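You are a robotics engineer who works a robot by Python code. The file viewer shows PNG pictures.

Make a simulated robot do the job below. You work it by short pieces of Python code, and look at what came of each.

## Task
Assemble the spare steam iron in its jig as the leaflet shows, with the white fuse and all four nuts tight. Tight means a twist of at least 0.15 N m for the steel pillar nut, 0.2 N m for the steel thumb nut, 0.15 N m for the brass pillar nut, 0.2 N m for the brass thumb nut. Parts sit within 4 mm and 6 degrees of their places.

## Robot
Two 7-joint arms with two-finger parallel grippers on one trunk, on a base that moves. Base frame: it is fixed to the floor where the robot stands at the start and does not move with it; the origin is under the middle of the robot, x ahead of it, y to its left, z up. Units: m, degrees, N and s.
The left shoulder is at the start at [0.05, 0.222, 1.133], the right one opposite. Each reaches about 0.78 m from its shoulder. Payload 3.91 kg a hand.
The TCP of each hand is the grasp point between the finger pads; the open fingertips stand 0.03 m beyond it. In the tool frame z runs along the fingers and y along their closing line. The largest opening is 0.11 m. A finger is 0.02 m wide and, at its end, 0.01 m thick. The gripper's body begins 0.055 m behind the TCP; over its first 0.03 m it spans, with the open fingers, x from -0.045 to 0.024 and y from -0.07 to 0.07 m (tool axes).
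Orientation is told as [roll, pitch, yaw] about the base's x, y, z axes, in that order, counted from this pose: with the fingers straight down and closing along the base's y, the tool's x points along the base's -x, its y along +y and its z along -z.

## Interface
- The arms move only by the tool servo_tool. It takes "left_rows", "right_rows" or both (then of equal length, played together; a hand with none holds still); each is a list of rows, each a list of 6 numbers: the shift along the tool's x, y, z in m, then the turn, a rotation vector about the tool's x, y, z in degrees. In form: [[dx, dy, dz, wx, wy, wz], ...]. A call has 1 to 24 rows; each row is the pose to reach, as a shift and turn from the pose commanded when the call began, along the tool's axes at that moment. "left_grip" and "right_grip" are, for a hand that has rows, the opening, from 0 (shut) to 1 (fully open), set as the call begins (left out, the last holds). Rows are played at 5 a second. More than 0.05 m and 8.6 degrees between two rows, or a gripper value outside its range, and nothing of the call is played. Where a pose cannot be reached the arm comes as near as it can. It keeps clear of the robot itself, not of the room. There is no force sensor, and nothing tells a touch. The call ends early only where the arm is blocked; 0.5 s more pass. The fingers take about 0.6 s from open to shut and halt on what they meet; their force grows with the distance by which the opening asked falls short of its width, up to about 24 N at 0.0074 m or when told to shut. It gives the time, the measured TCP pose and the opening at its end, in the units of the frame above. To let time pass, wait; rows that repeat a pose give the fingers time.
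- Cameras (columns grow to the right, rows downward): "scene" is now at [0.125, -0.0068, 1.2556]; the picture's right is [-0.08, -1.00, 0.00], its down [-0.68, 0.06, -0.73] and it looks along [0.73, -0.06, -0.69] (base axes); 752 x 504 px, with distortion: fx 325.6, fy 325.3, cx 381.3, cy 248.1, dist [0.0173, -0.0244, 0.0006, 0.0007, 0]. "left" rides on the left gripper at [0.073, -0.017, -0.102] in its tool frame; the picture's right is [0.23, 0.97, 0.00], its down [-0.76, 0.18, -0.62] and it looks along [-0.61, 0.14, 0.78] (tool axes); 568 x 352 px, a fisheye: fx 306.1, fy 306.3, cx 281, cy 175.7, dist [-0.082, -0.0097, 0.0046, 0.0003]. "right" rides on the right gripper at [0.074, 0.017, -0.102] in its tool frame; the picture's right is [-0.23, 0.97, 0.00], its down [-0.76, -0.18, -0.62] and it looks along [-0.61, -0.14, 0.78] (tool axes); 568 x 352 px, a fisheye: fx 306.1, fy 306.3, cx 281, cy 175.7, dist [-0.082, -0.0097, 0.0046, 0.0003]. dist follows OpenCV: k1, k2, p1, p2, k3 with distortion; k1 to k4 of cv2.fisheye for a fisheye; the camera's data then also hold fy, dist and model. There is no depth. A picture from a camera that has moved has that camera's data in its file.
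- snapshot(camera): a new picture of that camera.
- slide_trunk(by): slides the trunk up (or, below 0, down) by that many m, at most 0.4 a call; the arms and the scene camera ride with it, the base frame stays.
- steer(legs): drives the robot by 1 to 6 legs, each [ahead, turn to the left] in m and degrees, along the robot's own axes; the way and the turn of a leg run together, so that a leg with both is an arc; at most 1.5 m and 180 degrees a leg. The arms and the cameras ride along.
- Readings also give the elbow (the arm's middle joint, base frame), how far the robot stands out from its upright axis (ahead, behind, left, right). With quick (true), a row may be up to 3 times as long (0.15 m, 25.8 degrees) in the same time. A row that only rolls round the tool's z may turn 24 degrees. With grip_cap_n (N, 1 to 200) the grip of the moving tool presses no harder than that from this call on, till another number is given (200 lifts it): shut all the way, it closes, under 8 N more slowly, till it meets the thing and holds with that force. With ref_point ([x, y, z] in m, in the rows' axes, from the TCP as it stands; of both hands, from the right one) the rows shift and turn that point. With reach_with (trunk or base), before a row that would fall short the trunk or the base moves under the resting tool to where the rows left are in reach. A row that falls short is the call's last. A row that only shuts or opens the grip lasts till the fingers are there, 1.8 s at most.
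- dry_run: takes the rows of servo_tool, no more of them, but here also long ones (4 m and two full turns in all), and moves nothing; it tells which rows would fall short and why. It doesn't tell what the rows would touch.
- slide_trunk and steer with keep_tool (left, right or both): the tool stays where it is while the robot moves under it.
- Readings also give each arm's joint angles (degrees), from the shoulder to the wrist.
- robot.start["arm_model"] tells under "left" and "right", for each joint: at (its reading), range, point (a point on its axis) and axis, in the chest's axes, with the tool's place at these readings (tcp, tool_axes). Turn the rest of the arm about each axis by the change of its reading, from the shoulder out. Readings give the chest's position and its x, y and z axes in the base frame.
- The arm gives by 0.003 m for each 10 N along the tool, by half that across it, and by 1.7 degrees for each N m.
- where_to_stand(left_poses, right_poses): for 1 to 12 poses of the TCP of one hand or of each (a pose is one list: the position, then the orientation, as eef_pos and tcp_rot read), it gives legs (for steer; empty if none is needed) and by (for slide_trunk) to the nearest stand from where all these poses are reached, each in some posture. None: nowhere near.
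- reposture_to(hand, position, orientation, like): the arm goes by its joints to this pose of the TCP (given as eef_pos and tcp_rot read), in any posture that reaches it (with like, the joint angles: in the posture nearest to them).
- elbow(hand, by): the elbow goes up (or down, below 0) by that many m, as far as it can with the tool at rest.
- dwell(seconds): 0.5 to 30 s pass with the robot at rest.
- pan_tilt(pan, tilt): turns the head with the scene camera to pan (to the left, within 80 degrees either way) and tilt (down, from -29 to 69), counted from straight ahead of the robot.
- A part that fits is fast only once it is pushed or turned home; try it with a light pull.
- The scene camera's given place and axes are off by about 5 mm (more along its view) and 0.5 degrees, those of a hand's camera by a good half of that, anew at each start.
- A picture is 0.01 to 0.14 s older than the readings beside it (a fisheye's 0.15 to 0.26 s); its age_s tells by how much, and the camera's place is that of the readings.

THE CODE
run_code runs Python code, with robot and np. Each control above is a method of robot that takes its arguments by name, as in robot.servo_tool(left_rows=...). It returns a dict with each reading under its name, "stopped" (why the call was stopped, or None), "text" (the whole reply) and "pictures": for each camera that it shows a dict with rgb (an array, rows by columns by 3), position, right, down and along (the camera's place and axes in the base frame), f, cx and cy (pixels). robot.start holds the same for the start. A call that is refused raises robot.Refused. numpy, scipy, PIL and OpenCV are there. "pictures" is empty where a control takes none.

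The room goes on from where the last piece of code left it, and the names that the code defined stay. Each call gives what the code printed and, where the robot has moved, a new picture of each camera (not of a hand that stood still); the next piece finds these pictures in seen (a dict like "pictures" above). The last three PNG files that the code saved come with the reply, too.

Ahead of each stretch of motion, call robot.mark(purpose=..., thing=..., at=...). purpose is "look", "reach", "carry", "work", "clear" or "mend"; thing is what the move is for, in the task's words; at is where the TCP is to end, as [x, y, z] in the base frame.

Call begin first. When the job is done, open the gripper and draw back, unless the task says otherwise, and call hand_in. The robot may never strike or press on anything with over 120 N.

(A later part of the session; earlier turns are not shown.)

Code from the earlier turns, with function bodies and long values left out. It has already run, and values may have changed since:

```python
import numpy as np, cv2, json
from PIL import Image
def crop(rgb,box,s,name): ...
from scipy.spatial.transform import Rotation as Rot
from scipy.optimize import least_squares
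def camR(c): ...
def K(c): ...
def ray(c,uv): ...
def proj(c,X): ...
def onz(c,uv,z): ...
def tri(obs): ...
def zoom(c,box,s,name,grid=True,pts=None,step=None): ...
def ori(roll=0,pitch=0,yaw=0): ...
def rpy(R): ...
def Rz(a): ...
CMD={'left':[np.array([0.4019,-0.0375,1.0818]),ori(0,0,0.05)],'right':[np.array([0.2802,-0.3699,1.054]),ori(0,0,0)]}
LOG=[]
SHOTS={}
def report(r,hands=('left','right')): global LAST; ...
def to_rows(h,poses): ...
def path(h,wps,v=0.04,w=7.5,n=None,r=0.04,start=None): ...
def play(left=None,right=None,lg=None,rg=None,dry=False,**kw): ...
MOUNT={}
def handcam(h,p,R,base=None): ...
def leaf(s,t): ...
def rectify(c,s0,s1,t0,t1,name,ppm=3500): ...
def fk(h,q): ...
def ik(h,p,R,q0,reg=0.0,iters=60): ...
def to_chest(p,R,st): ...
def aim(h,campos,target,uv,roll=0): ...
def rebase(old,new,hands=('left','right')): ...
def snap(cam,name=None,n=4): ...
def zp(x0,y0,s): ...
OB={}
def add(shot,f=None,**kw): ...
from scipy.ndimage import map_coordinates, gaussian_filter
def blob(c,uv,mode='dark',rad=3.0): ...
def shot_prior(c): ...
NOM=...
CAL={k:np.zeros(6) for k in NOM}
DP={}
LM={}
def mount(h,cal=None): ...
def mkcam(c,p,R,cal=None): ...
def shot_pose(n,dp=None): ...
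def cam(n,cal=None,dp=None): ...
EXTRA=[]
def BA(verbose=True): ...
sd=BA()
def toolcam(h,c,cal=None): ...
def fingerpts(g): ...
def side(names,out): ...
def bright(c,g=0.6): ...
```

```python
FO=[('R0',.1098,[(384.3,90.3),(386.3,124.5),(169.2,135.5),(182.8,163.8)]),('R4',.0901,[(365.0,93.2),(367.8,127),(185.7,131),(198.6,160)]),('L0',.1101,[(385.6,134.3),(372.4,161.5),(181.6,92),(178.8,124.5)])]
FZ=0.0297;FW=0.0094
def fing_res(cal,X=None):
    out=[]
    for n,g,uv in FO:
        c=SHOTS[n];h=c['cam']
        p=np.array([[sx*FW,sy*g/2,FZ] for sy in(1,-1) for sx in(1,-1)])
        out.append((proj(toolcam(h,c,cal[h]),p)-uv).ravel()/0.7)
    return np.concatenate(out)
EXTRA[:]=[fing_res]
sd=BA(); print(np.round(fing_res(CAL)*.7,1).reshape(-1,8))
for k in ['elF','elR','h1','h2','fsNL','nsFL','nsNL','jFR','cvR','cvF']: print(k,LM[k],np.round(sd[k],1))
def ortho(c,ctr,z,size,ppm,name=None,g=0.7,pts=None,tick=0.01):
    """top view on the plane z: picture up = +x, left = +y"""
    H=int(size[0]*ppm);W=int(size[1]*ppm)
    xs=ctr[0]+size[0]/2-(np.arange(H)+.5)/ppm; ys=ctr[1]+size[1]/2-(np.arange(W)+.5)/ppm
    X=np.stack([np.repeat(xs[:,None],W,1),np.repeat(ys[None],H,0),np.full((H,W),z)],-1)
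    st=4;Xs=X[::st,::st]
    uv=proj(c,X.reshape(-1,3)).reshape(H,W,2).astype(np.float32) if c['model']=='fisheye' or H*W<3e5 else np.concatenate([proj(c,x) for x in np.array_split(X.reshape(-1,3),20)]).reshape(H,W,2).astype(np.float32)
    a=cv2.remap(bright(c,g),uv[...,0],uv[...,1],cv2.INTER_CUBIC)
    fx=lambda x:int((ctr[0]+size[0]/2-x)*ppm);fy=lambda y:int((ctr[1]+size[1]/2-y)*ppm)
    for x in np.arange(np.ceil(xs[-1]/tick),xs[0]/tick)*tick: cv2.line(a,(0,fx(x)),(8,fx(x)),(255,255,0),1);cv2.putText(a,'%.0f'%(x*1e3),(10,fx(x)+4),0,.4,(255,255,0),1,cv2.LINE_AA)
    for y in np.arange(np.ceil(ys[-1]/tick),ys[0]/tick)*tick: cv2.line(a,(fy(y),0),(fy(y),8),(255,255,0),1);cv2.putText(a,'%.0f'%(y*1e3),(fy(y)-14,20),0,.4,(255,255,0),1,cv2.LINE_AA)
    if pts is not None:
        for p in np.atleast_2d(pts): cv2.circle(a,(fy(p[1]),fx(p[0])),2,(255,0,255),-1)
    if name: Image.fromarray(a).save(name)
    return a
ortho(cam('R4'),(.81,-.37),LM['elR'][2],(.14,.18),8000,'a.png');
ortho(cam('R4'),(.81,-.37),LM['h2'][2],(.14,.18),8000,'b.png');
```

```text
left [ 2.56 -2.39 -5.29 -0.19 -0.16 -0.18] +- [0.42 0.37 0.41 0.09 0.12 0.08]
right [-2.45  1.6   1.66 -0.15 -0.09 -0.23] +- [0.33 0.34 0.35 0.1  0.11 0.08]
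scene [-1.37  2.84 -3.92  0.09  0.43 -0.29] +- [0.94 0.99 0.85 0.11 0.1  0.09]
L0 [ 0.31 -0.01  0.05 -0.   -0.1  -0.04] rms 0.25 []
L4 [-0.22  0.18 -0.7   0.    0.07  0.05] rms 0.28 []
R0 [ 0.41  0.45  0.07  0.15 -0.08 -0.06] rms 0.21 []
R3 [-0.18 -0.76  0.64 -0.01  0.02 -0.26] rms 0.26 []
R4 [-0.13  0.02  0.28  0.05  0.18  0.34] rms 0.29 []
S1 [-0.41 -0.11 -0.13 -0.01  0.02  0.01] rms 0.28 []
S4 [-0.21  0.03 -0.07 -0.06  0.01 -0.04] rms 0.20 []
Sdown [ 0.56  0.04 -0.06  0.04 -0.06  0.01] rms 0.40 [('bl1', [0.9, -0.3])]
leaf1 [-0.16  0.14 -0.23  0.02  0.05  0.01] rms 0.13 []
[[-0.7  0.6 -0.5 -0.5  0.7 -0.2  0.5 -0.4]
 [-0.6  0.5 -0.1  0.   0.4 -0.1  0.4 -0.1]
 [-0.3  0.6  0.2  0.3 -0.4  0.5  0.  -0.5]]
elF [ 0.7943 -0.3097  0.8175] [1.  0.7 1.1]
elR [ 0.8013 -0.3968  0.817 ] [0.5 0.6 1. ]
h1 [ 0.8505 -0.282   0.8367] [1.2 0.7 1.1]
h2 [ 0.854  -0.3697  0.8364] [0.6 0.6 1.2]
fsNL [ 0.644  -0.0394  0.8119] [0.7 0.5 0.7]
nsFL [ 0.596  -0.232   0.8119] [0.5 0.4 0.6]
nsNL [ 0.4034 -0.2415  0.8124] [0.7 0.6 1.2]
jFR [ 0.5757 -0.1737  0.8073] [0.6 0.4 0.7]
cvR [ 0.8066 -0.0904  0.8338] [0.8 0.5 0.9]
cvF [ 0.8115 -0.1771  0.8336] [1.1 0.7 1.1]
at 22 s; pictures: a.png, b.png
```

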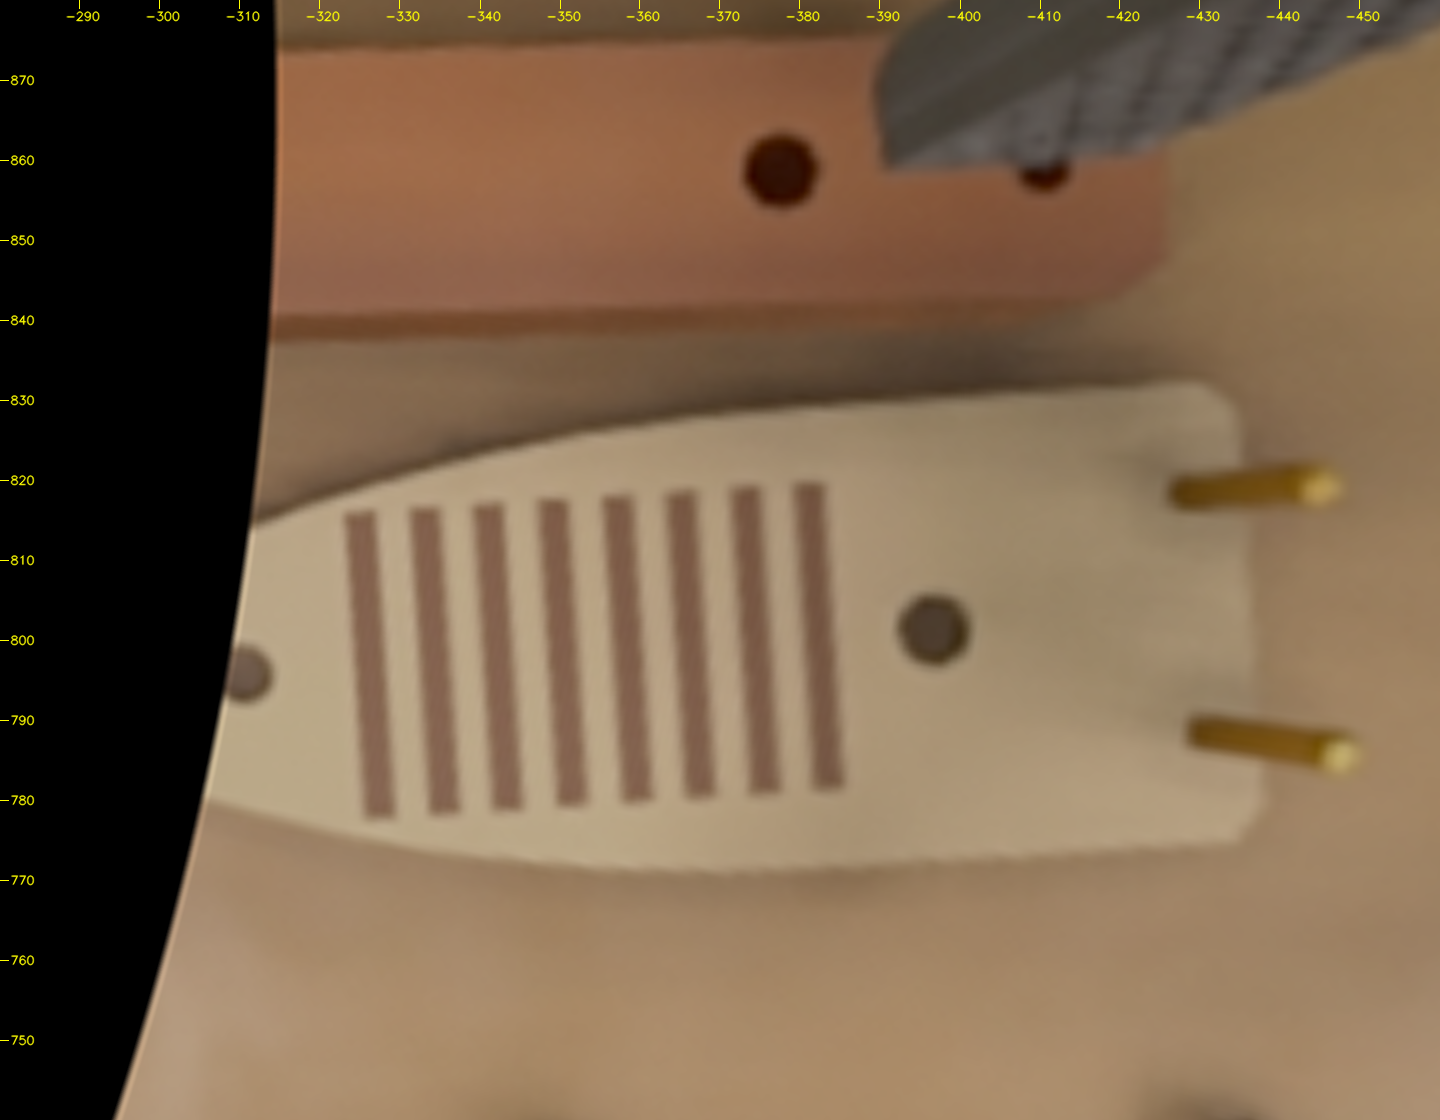

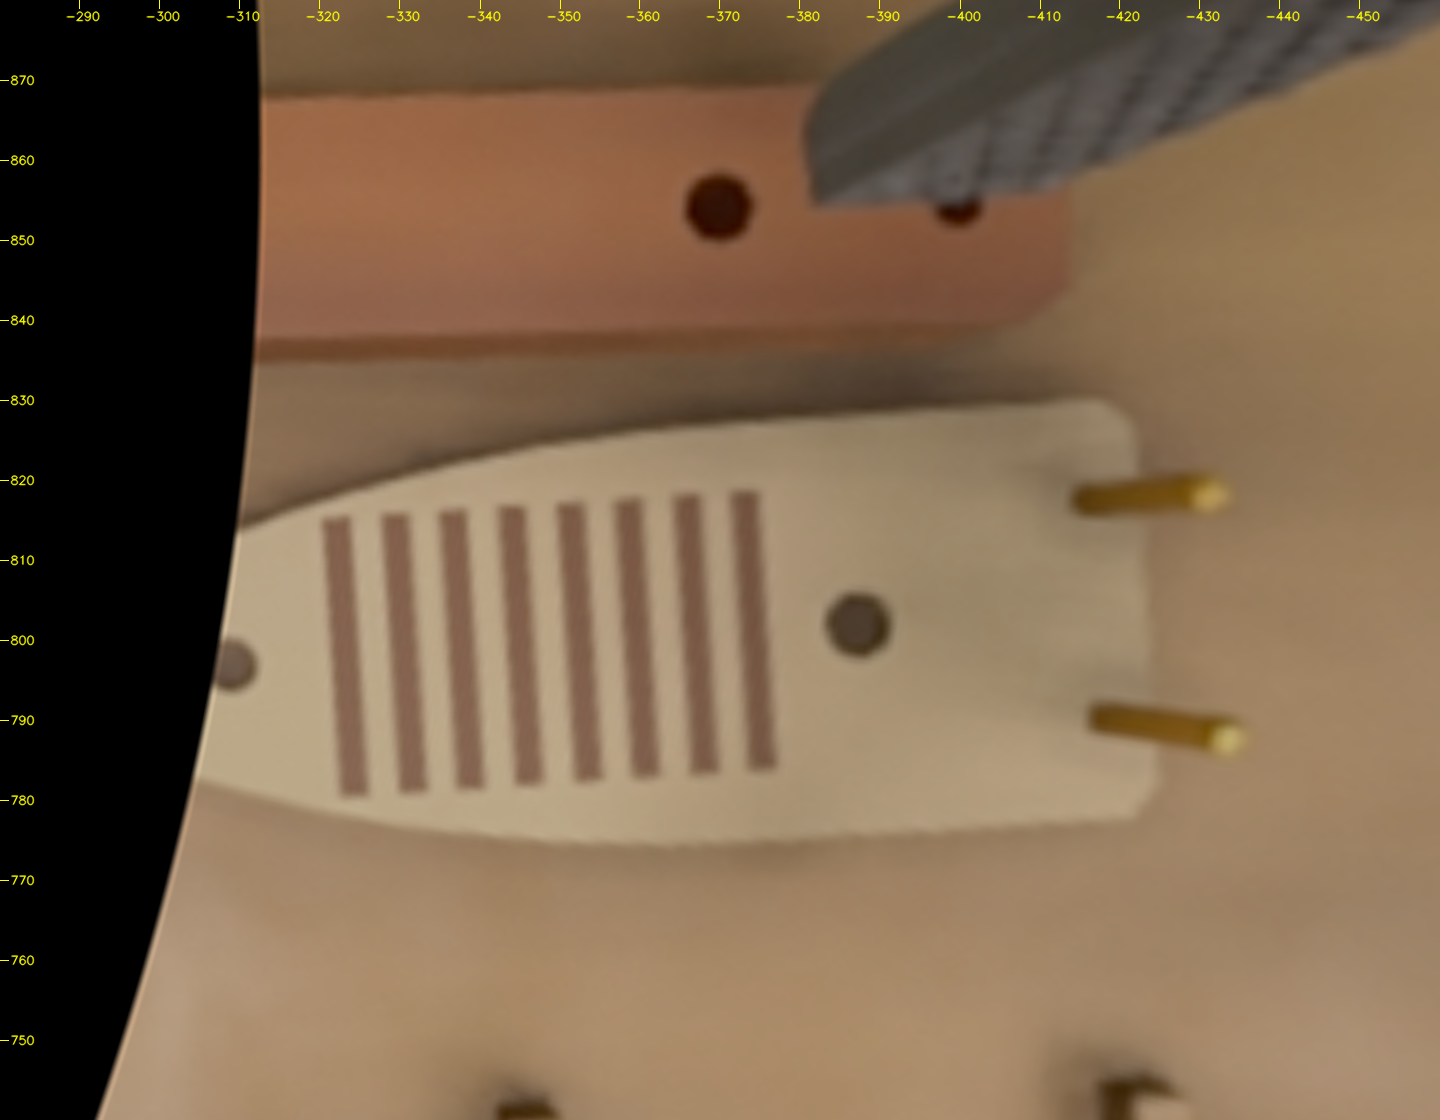

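```python
def w2c(n,p,R=None):
    """world pose -> commanded pose, by the offset seen at shot n"""
    pe,Re=shot_pose(n); pc,Rc=SHOTS[n]['tcp']
    q=np.array(p)+(pc-pe)
    return q if R is None else (q,Rc@Re.T@R)
def hv(a): return np.array([np.cos(np.radians(a)),np.sin(np.radians(a)),0])
g=np.array([0.8013,-0.3968,0.8428])-0.0275*hv(93.7)
G=w2c('R4',g,ori(0,0,-86.3)); G=(G[0],ori(0,0,rpy(G[1])[2])); print(G[0],rpy(G[1]))
robot.mark(purpose='reach',thing='heating element',at=G[0].tolist())
r=play(right=path('right',[(G[0]+[0,0,.028],G[1])],v=.03),rg=0.6)
c=snap('right','R5'); snap('scene','S5'); zoom(bright(c),(140,0,460,220),4.8,'a.png')
```

```text
[ 0.8034 -0.4242  0.8426] [  0.       0.     -86.5832]
t=22.8 right: cmd [ 0.8034 -0.4242  0.8706] err mm [0.2 1.1 1.7] deg [-0.2  0.2  0.1] gap 0.066 q [30.3, 98.1, -63.9, 54.2, -63.2, 68.3, -82.2]
at 23 s; pictures: scene, right, a.png
```

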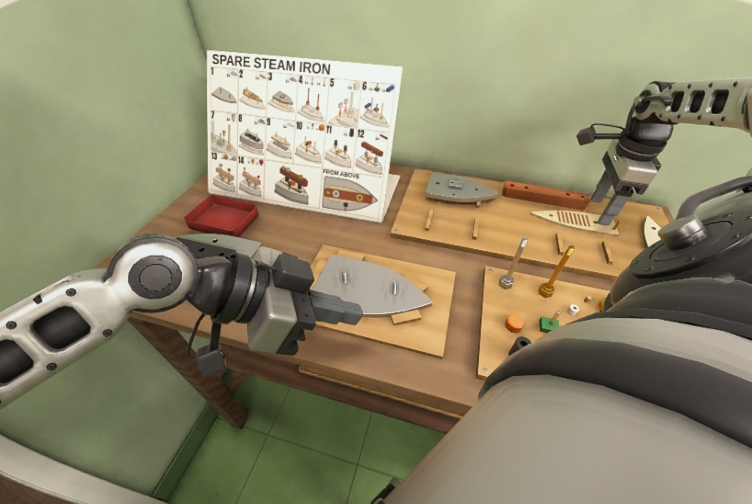

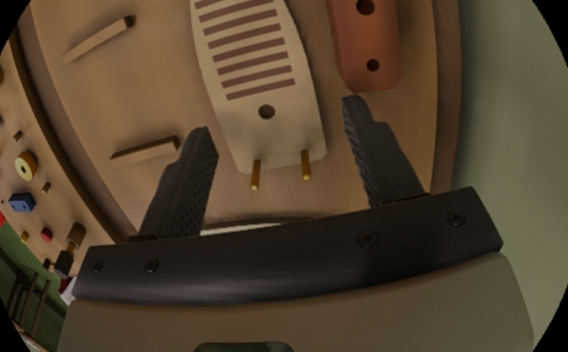

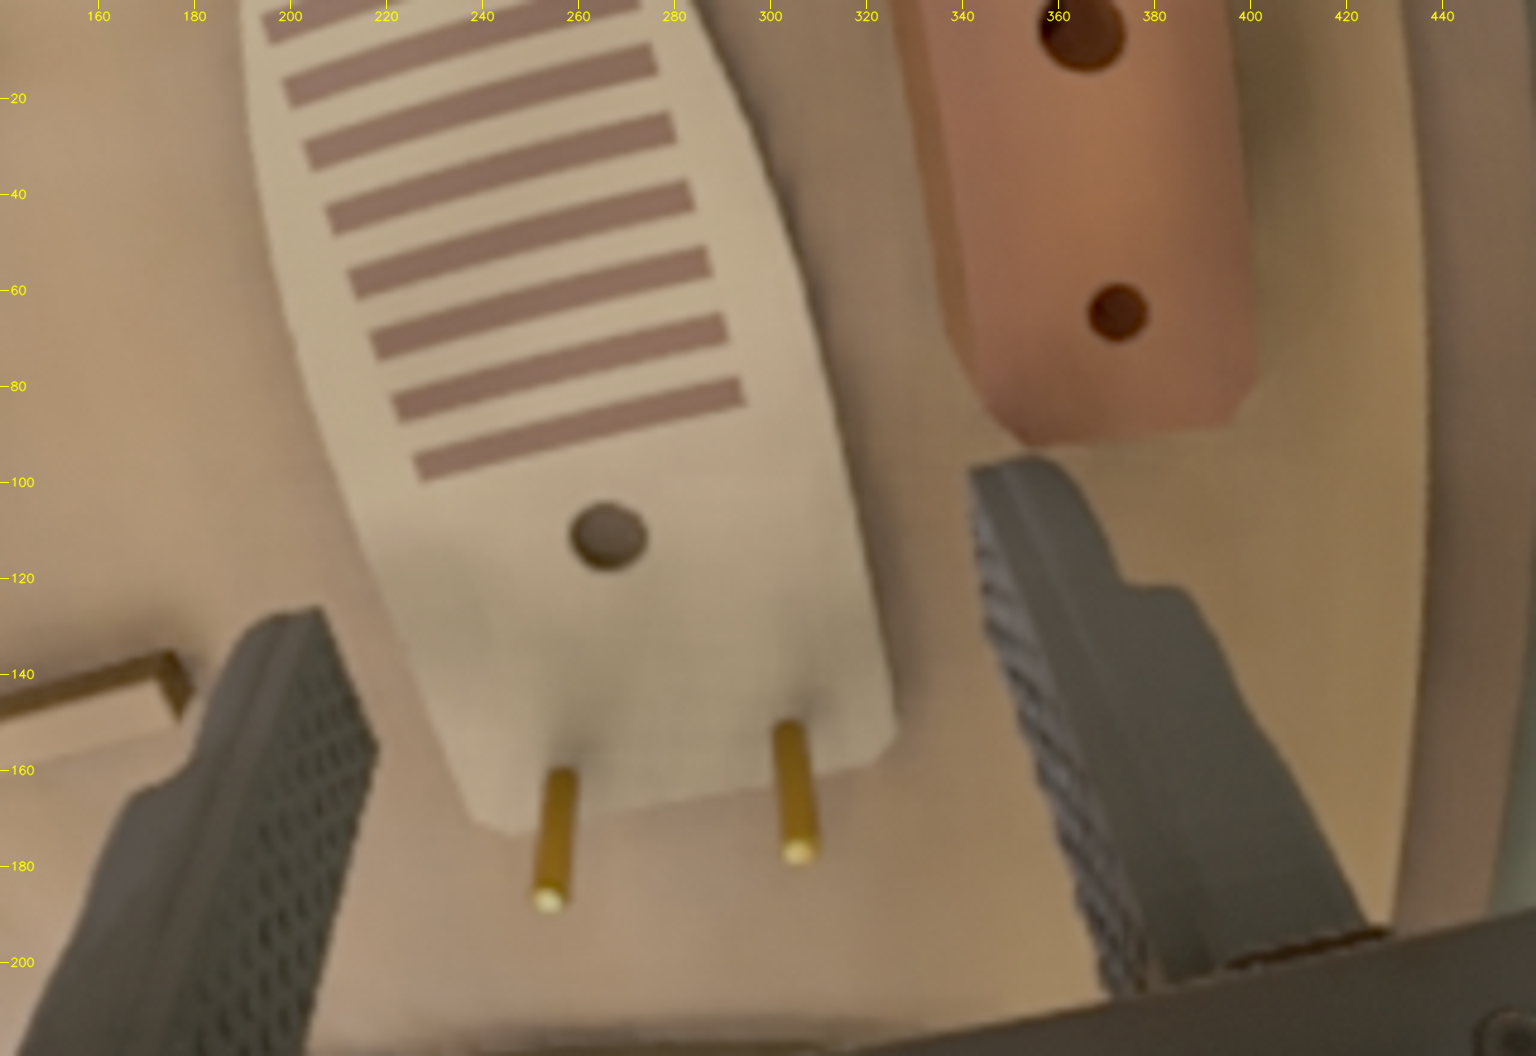

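```python
c=SHOTS['R5']; print('cam-reported tool pos',c['position']-CMD['right'][1]@MOUNT['right'][0],CMD['right'][0])
f=zp(140,0,4.8)
add('R5',f,elR=(608,537),h2=(1082,33),h3=(1118,312),pinA=(547,901),pinB=(797,852),st1=(419,484),st2=(749,405))
add('R4',zp(0,0,2.7),pinA=(764,440),pinB=(867,423),st1=(716,268),st2=(851,241))
add('S4',zp(380,155,5),pinA=(1115,308),pinB=(1099,263))
add('S1',zp(370,150,6.5),pinA=(1044,176),pinB=(1005,137))
for k,rad in(('elR',11),('h3',9)): print(OB[('R5',k)],blob(c,OB[('R5',k)],rad=rad))
def auto(n,keys,mode='dark',rad=3.5,tol=2.5):
    for k in keys:
        p=proj(cam(n),LM[k]); q=blob(SHOTS[n],p,'screw' if k[1]=='s' and k[0] in 'nf' else mode,rad); print(k,np.round(p,1),np.round(q-p,1))
        if np.linalg.norm(q-p)<tol: OB[(n,k)]=q
auto('R5',['thB','bl1','bl2'])
sd=BA()
for k in ['elF','elR','st1','st2','pinA','pinB','h2','h3','fsNL']: print(k,LM[k],np.round(sd[k],1))
pe,Re=shot_pose('R5'); fp=[pe+Re@np.array([sx*.0095,sy*y,.03]) for sx in(1,-1) for sy in(1,-1) for y in(.033,.043)]
ortho(cam('R5'),(.81,-.40),LM['elR'][2],(.12,.10),9000,'a.png',pts=fp);
```

```text
cam-reported tool pos [ 0.8031 -0.4228  0.8713] [ 0.8034 -0.4242  0.8706]
[266.1667 111.375 ] [266.1134 111.7187]
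[372.4167  64.5   ] [372.3231  64.7952]
thB [ 22.3 167. ] [0.7 2.2]
bl1 [ 22.9 204.2] [1.7 1.7]
bl2 [ 11.8 204.6] [1.2 1.7]
left [ 3.17 -2.   -5.17 -0.05 -0.39 -0.16] +- [0.42 0.36 0.41 0.09 0.11 0.08]
right [-2.13  2.57  2.09  0.17 -0.27 -0.11] +- [0.33 0.32 0.34 0.1  0.1  0.07]
scene [-2.09  4.07 -4.47  0.26  0.57 -0.38] +- [0.93 0.97 0.85 0.11 0.09 0.09]
L0 [ 0.18 -0.08  0.11 -0.01 -0.07 -0.07] rms 0.26 []
L4 [-0.11  0.24 -0.74  0.01  0.06  0.07] rms 0.32 []
R0 [ 0.4   0.6   0.21  0.2  -0.1  -0.  ] rms 0.22 []
R3 [-0.32 -0.92  0.69 -0.12  0.04 -0.19] rms 0.63 [('elR', [-0.8, -0.7]), ('h3', [1.4, 1.1]), ('nsFL', [-1.0, -0.0])]
R4 [-0.14 -1.85  0.67 -0.22  0.09  0.11] rms 8.89 [('bl1', [0.8, -0.8]), ('elR', [1.2, 0.2]), ('h2', [-2.1, -3.8]), ('pinA', [3.1, 0.8]), ('st1', [-0.5, 26.6]), ('st2', [-14.5, 0.3])]
R5 [ 0.14  1.97 -0.77  0.17  0.13  0.11] rms 20.61 [('elR', [-0.3, -40.7]), ('h2', [0.3, 3.1]), ('pinA', [-0.4, -35.6]), ('pinB', [0.0, -36.2]), ('st2', [2.5, -0.3])]
S1 [-0.61 -0.11 -0.1   0.01 -0.01  0.03] rms 0.45 [('h3', [-1.2, -0.1]), ('pinA', [0.8, 0.2]), ('pinB', [1.2, -0.1])]
S4 [-0.39  0.16  0.15 -0.11  0.   -0.02] rms 0.45 [('pinA', [1.1, -0.2]), ('pinB', [1.1, -0.1])]
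Sdown [ 0.72 -0.14 -0.43  0.05 -0.04 -0.04] rms 0.36 []
leaf1 [-0.03  0.08 -0.02 -0.05  0.01  0.02] rms 0.23 []
elF [ 0.7946 -0.3105  0.8199] [1.  0.7 1.1]
elR [ 0.8018 -0.399   0.8194] [0.4 0.5 0.9]
st1 [ 0.7747 -0.4163  0.8086] [0.8 1.4 3.1]
st2 [ 0.8054 -0.7642 -0.0723] [  4.   48.7 118. ]
pinA [ 0.79   -0.4324  0.8433] [0.4 0.7 0.9]
pinB [ 0.8169 -0.4289  0.8453] [0.4 0.7 1. ]
h2 [ 0.8514 -0.3679  0.8412] [0.5 0.5 1.1]
h3 [ 0.8524 -0.3948  0.8413] [0.5 0.6 1.2]
fsNL [ 0.6453 -0.0401  0.8121] [0.7 0.4 0.7]
at 23 s; pictures: a.png
```

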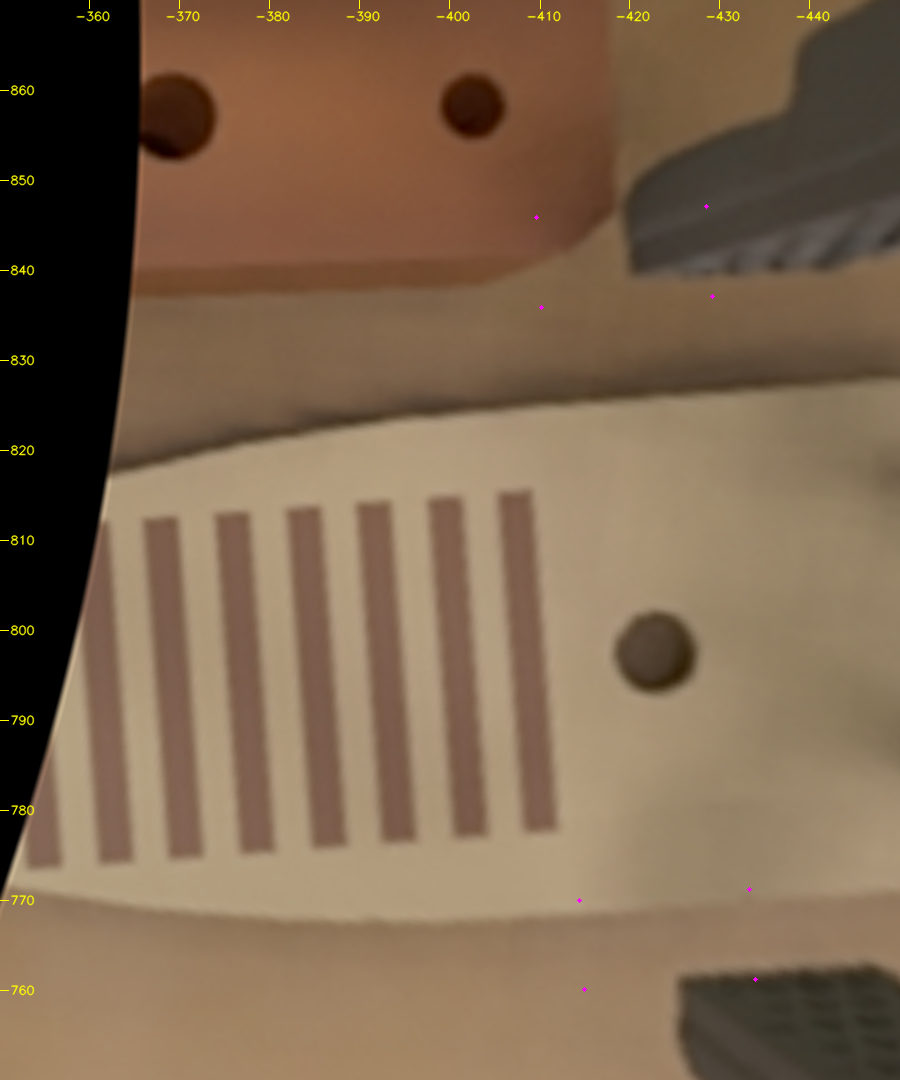

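```python
for k in ['elR','pinA','pinB','st1','st2','thB','bl1','bl2']: OB.pop(('R5',k),None)
for k in ['st1','st2']: OB.pop(('R4',k)); LM.pop(k)
auto('R5',['thB','bl1','bl2'],tol=3)
sd=BA()
for k in ['elF','elR','pinA','pinB','h2','h3','fsNL']: print(k,LM[k],np.round(sd[k],1))
c2=snap('right'); print('change since R5',np.abs(c2['f32']-SHOTS['R5']['f32']).mean())
pe,Re=shot_pose('R5'); fp=[pe+Re@np.array([sx*.0095,sy*y,.03]) for sx in(1,-1) for sy in(1,-1) for y in(.033,.043)]
ortho(cam('R5'),(.81,-.42),LM['elR'][2],(.12,.13),9000,'a.png',pts=fp)
print(onz(cam('R5'),(266.1,111.6),LM['elR'][2]))
zoom(SHOTS['S4'],(480,160,680,260),4,'t1.jpg');zoom(SHOTS['S5'],(480,160,680,260),4,'t2.jpg');side(['t1.jpg','t2.jpg'],'b.png')
```

```text
thB [ 23.  169.8] [-0.  -0.6]
bl1 [ 24.3 206.2] [ 1.5 -1.1]
bl2 [ 12.7 206.6] [ 0.3 -0.3]
left [ 2.74 -2.29 -5.27 -0.15 -0.23 -0.17] +- [0.41 0.36 0.41 0.09 0.11 0.08]
right [-2.44  1.96  1.77 -0.06 -0.12 -0.14] +- [0.32 0.32 0.34 0.1  0.1  0.07]
scene [-1.36  3.19 -4.12  0.14  0.45 -0.32] +- [0.92 0.96 0.85 0.1  0.09 0.09]
L0 [ 0.31 -0.08  0.07 -0.   -0.08 -0.04] rms 0.24 []
L4 [-0.2   0.19 -0.7  -0.    0.06  0.05] rms 0.30 []
R0 [ 0.37  0.46  0.21  0.15 -0.1  -0.02] rms 0.20 []
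R3 [-0.22 -0.73  0.62 -0.02  0.02 -0.19] rms 0.27 []
R4 [-0.32 -0.19 -0.1   0.04  0.19  0.46] rms 0.51 [('bl1', [1.3, -0.4])]
R5 [ 0.25  0.25  0.19  0.01 -0.01 -0.25] rms 0.35 []
S1 [-0.42 -0.12 -0.08  0.01  0.01  0.01] rms 0.29 []
S4 [-0.29  0.05 -0.04 -0.08  0.01 -0.01] rms 0.21 []
Sdown [ 0.59 -0.   -0.17  0.04 -0.06 -0.01] rms 0.37 []
leaf1 [-0.14  0.12 -0.18  0.    0.04  0.01] rms 0.14 []
elF [ 0.7943 -0.3098  0.8183] [1.  0.6 1.1]
elR [ 0.801  -0.3965  0.818 ] [0.4 0.5 0.9]
pinA [ 0.788  -0.4289  0.8424] [0.4 0.6 0.9]
pinB [ 0.8173 -0.4267  0.8429] [0.4 0.7 1. ]
h2 [ 0.8531 -0.3692  0.8377] [0.5 0.4 1. ]
h3 [ 0.854  -0.3984  0.8379] [0.5 0.6 1.1]
fsNL [ 0.6443 -0.0397  0.8121] [0.7 0.4 0.7]
change since R5 0.8583376
[ 0.7973 -0.4259  0.818 ]
at 23 s; pictures: a.png, b.png
```

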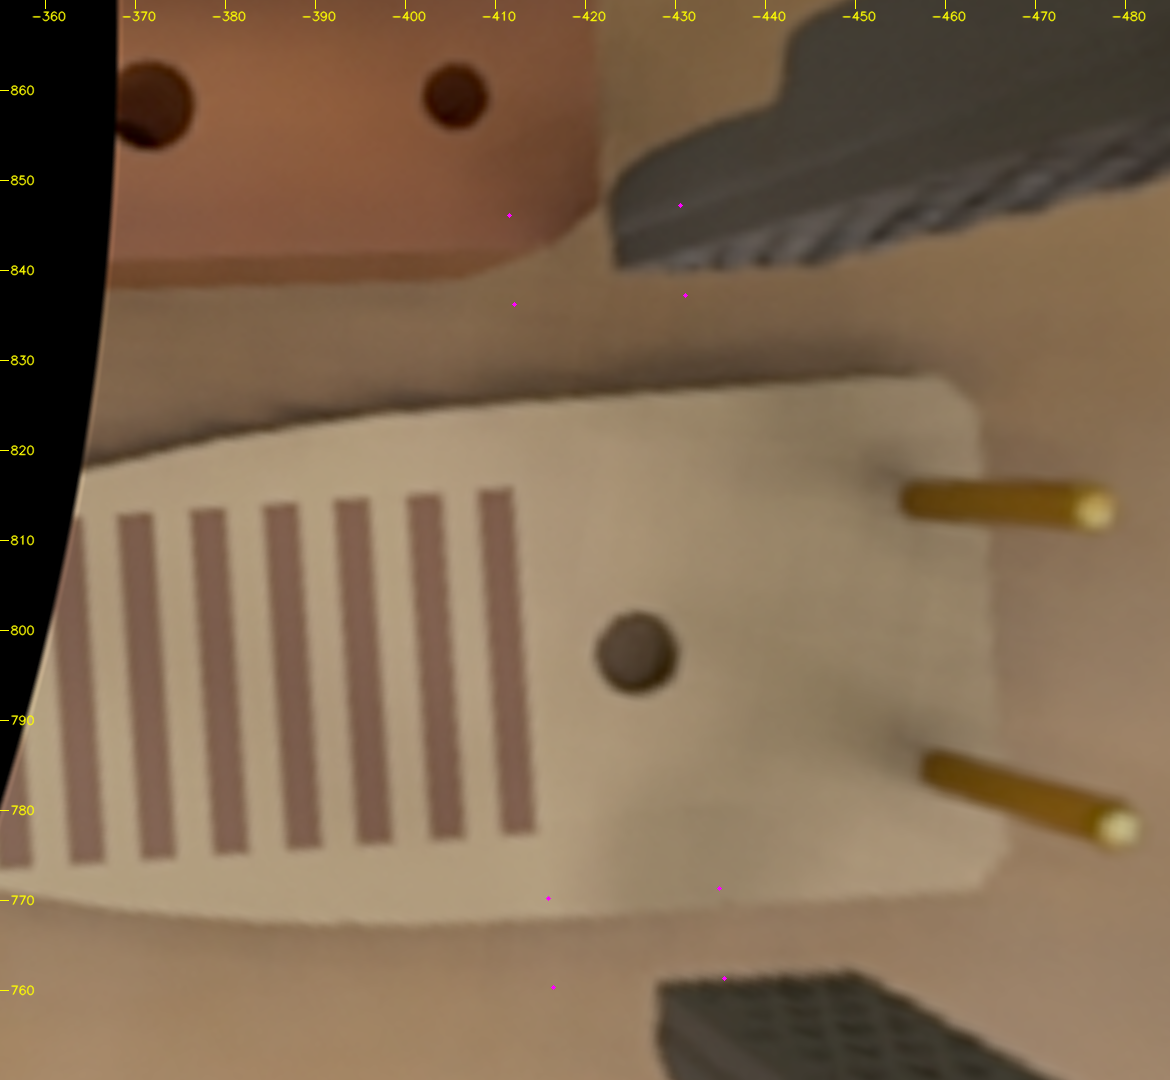

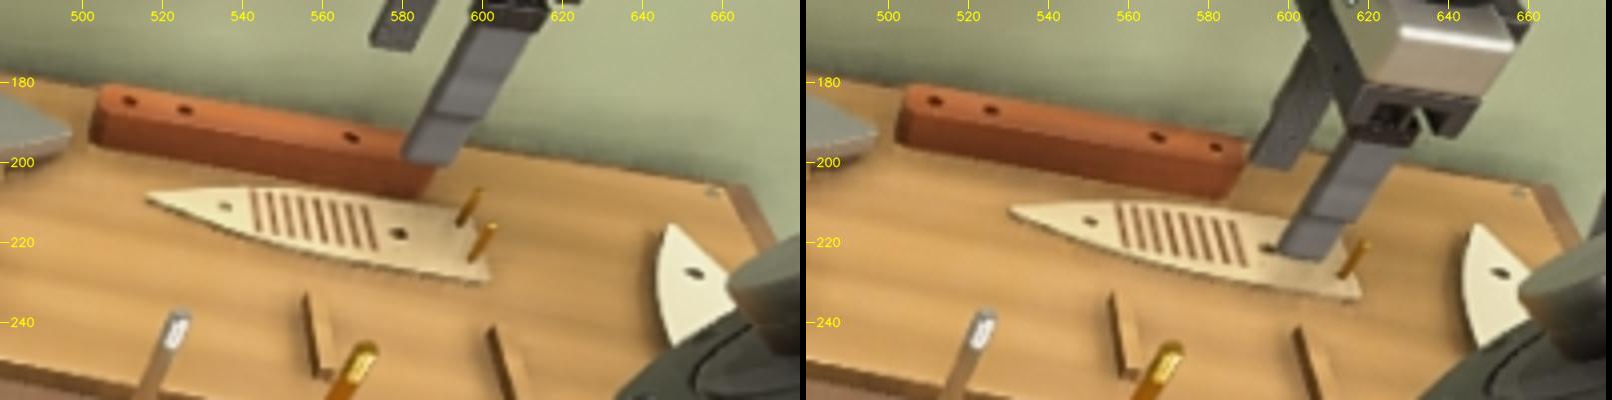

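```python
g=np.array([0.7973,-0.4259,0.8434])+0.005*hv(93.85)
p=w2c('R5',g); G=(p,ori(0,0,-86.1)); print(p)
robot.mark(purpose='reach',thing='heating element',at=G[0].tolist())
r=play(right=path('right',[(G[0]+[0,0,.014],G[1]),G],v=.012,r=.01))
c=snap('right','R6'); zoom(bright(c),(140,0,460,220),4.8,'a.png')
print(onz(cam('R6'),blob(c,proj(cam('R6'),[0.7973,-0.4259,0.818]),rad=13),.818))
```

```text
[ 0.7967 -0.4216  0.8425]
t=24.0 right: cmd [ 0.7967 -0.4216  0.8425] err mm [ 3.3 -0.5 22.1] deg [ 0.6 -3.5 -0.5] gap 0.0654 q [29.2, 100.3, -68.0, 58.6, -59.6, 60.5, -81.8]
[ 0.7923 -0.4339  0.818 ]
at 24 s; pictures: scene, right, left, a.png
```

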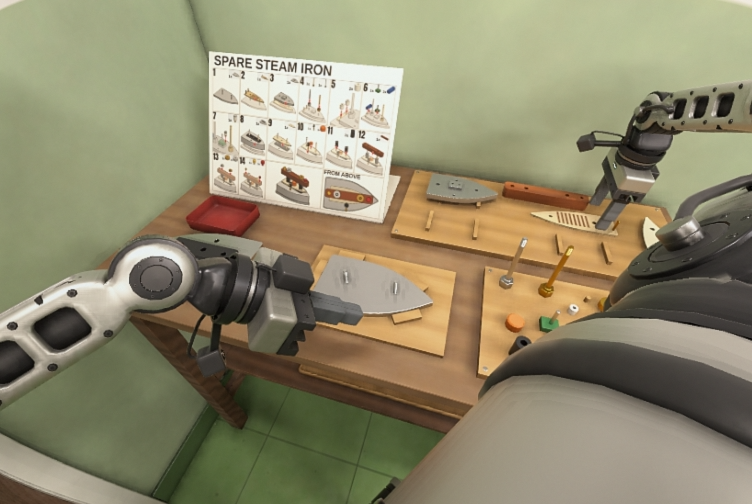

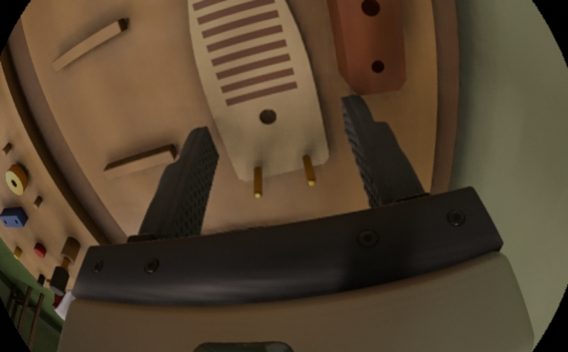

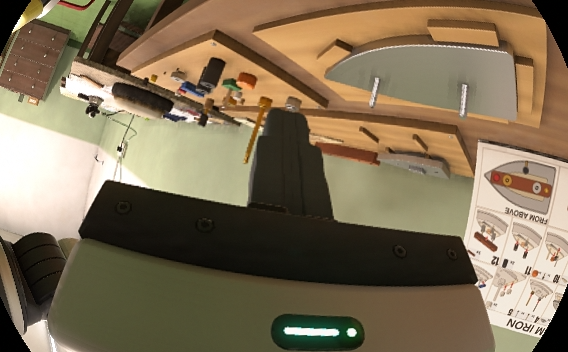

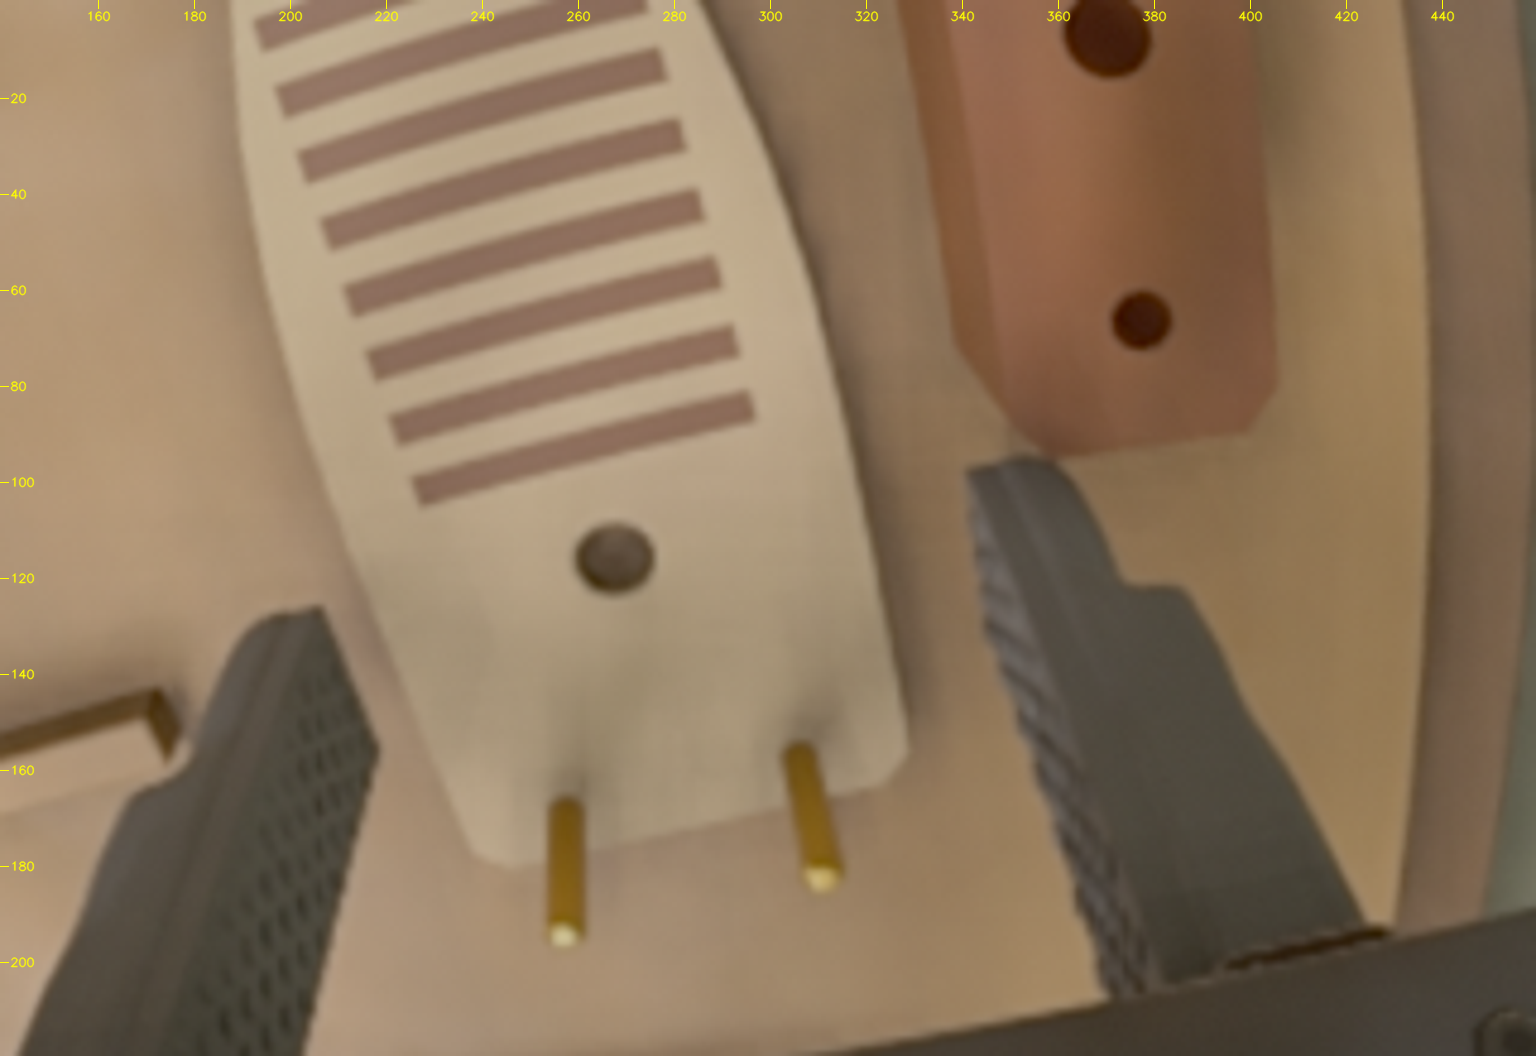

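```python
up=np.array([0.7975,-0.4225,0.874])
robot.mark(purpose='mend',thing='heating element',at=up.tolist())
r=play(right=path('right',[(up,G[1])],v=.02)); print(r['robot x, y, heading'],r['chest position']); report(r,('left',))
c=snap('right','R7'); snap('scene','S7'); snap('left','L7')
auto('R7',['h3'],rad=9,tol=6);auto('R7',['thB','bl1','bl2'],tol=0)
print(onz(cam('R7'),blob(c,proj(cam('R7'),[0.7973,-0.4259,0.818]),rad=11),.818))
pe,Re=shot_pose('R7'); fp=[pe+Re@np.array([sx*.0095,sy*y,.03]) for sx in(1,-1) for sy in(1,-1) for y in(.033,.044)]
ortho(cam('R7'),(.81,-.42),LM['h2'][2],(.12,.13),7000,'a.png',pts=fp)
def shift(a,b,box):
    x0,y0,x1,y1=box; A_=a['f32'].mean(2)[y0:y1,x0:x1];B_=b['f32'].mean(2)[y0:y1,x0:x1]
    w=np.eye(2,3,dtype=np.float32); cv2.findTransformECC(A_,B_,w,cv2.MOTION_TRANSLATION,(3,100,1e-6),None,3); return w[:,2]
print('scene shift',shift(SHOTS['S4'],SHOTS['S7'],(215,60,400,200)),shift(SHOTS['S5'],SHOTS['S7'],(500,175,580,203)),'left',shift(SHOTS['L4'],SHOTS['L7'],(330,10,530,130)))
```

```text
t=25.3 right: cmd [ 0.7975 -0.4225  0.874 ] err mm [ 0.1 -0.9 -0.7] deg [ 0.1 -0.1 -0. ] gap 0.0659 q [29.5, 100.2, -64.8, 57.5, -61.8, 66.9, -81.7]
[0.0696, -0.2254, 58.3] [0.0691, -0.2245, 1.1349]
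t=25.3 left: cmd [ 0.3598 -0.0462  0.9269] err mm [ 0.2 -0.4  0.6] deg [-0.1  0.1 -0.2] gap 0.0 q [70.0, 12.4, -85.5, 99.6, 101.0, -49.2, -30.4]
h3 [383.5  64.8] [-4.  -1.2]
thB [ 25.7 165. ] [-0.6  1.8]
bl1 [ 26.7 202.3] [ 6.8 -3.9]
bl2 [ 13.9 203.1] [-0.2  1.8]
[ 0.7966 -0.4256  0.818 ]
scene shift [-0.0164 -0.0846] [-0.1826  0.1768] left [-0.8034 -0.3095]
at 25 s; pictures: scene, right, left, a.png
```

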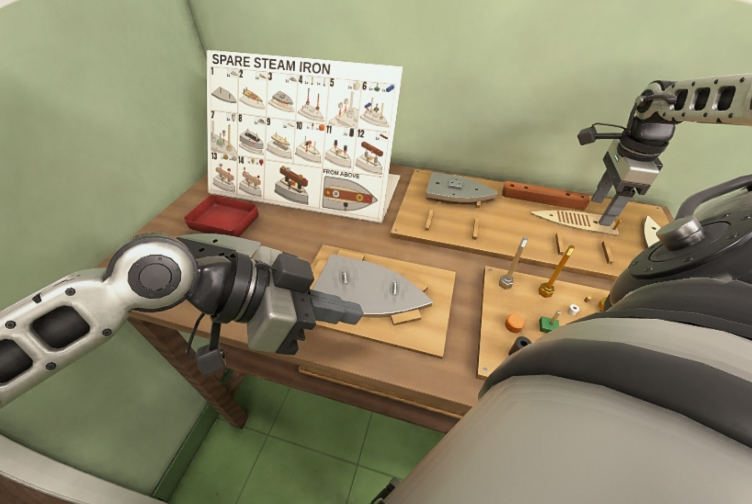

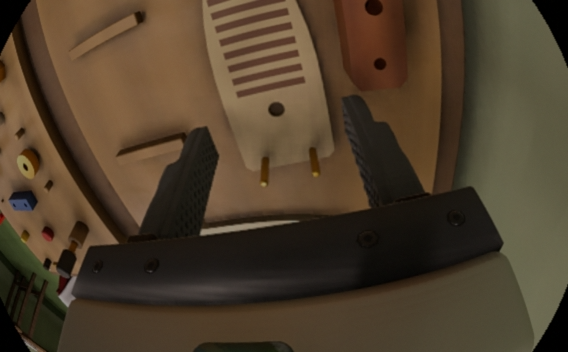

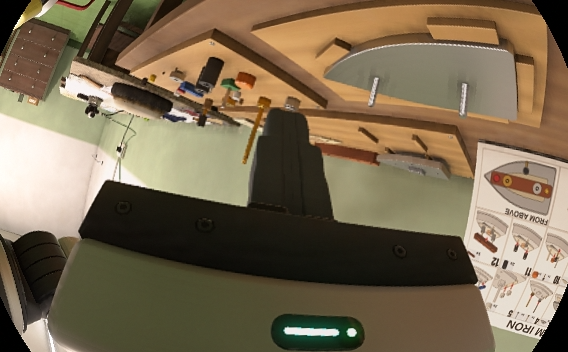

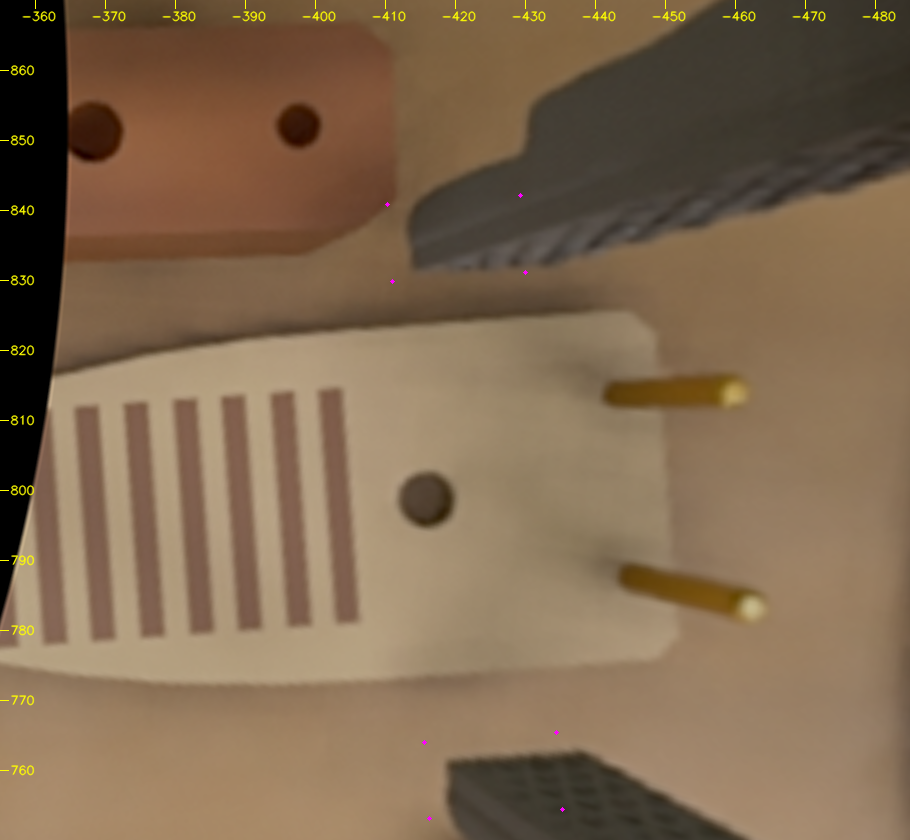

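```python
OB.pop(('R7','h3'),None)
g=np.array([0.7968,-0.4256,0.8434])-0.0065*hv(93.7)
p=w2c('R7',g); p[2]=0.843; G=(p,ori(0,0,-86.2)); print(p)
robot.mark(purpose='reach',thing='heating element',at=G[0].tolist())
seq=[(np.r_[CMD['right'][0][:2]*.4+p[:2]*.6,0.873],G[1]),(np.r_[p[:2],0.871],G[1])]+[(np.r_[p[:2],z],G[1]) for z in(0.863,0.853,0.846,0.843)]
r=play(right=seq)
c=snap('right','R8'); zoom(bright(c),(140,0,460,220),4.8,'a.png')
print(onz(cam('R8'),blob(c,proj(cam('R8'),[0.7968,-0.4256,0.818]),rad=13),.818))
```

```text
[ 0.7972 -0.4317  0.843 ]
t=26.7 right: cmd [ 0.7972 -0.4317  0.843 ] err mm [ 0.  -0.3  0.2] deg [0.1 0.  0.1] gap 0.0658 q [28.5, 97.3, -68.7, 54.1, -58.6, 63.2, -84.8]
[ 0.7978 -0.423   0.818 ]
at 27 s; pictures: scene, right, a.png
```

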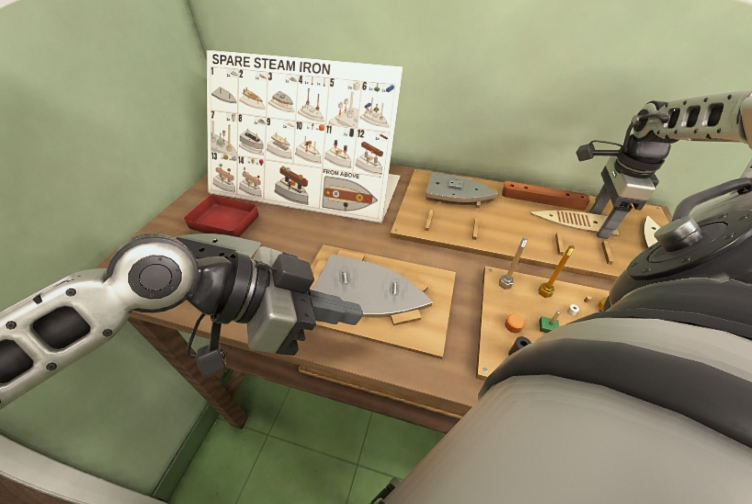

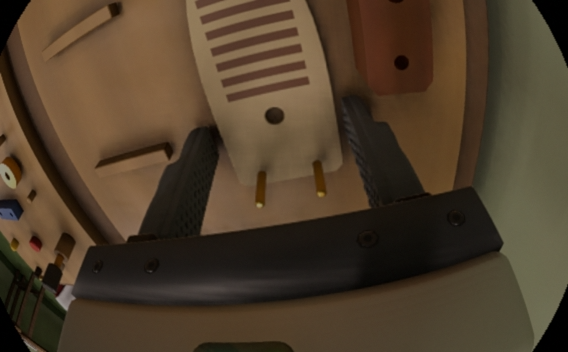

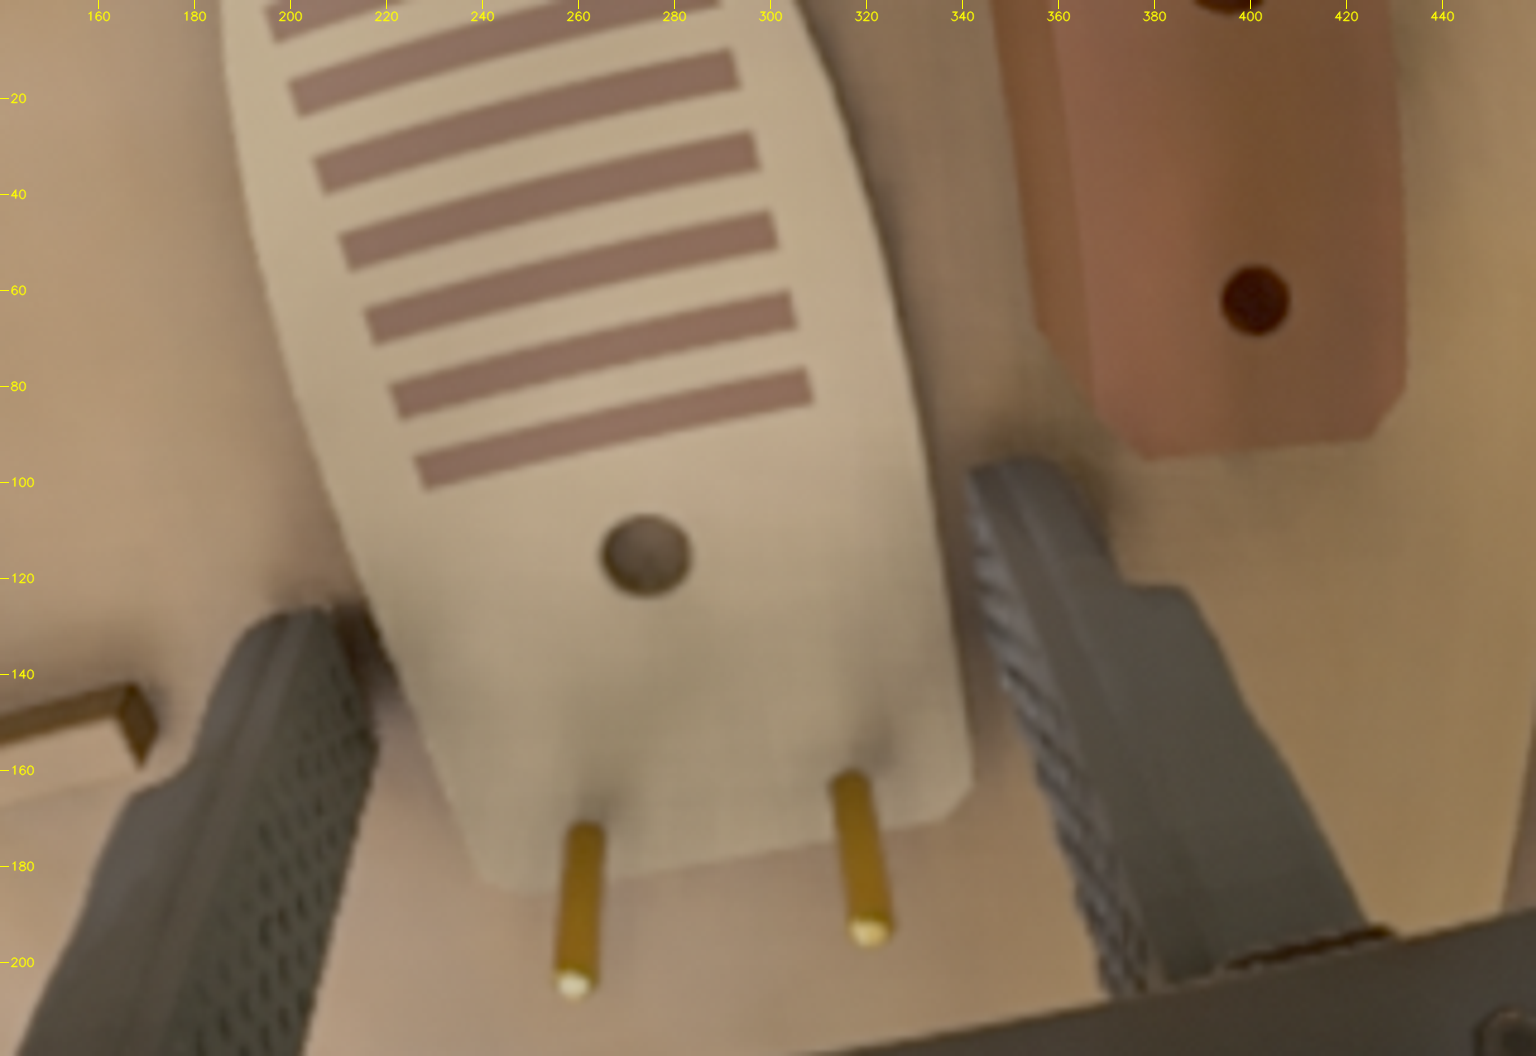

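```python
r=play(right=[tuple(CMD['right'])],rg=0)
c=snap('right','R9'); zoom(bright(c),(140,0,460,220),4.8,'a.png')
tc=toolcam('right',c)
def ontool(tc,uv,z):
    d=np.atleast_2d(ray(tc,uv)); X=tc['position']+d*((z-tc['position'][2])/d[:,2])[:,None]; return X[0] if len(X)==1 else X
uv=blob(c,(274,115),rad=14); print(uv,[ontool(tc,uv,z)*1e3 for z in(.023,.025,.027)])
```

```text
t=27.7 right: cmd [ 0.7972 -0.4317  0.843 ] err mm [-0.4 -0.5  0.2] deg [0.1 0.  0.1] gap 0.0574 q [28.5, 97.4, -68.9, 54.2, -58.4, 63.1, -84.9]
[272.0629 117.9593] [array([ 8.8639,  0.3516, 23.    ]), array([ 7.8463,  0.0496, 25.    ]), array([ 6.8287, -0.2525, 27.    ])]
at 28 s; pictures: scene, right, a.png
```

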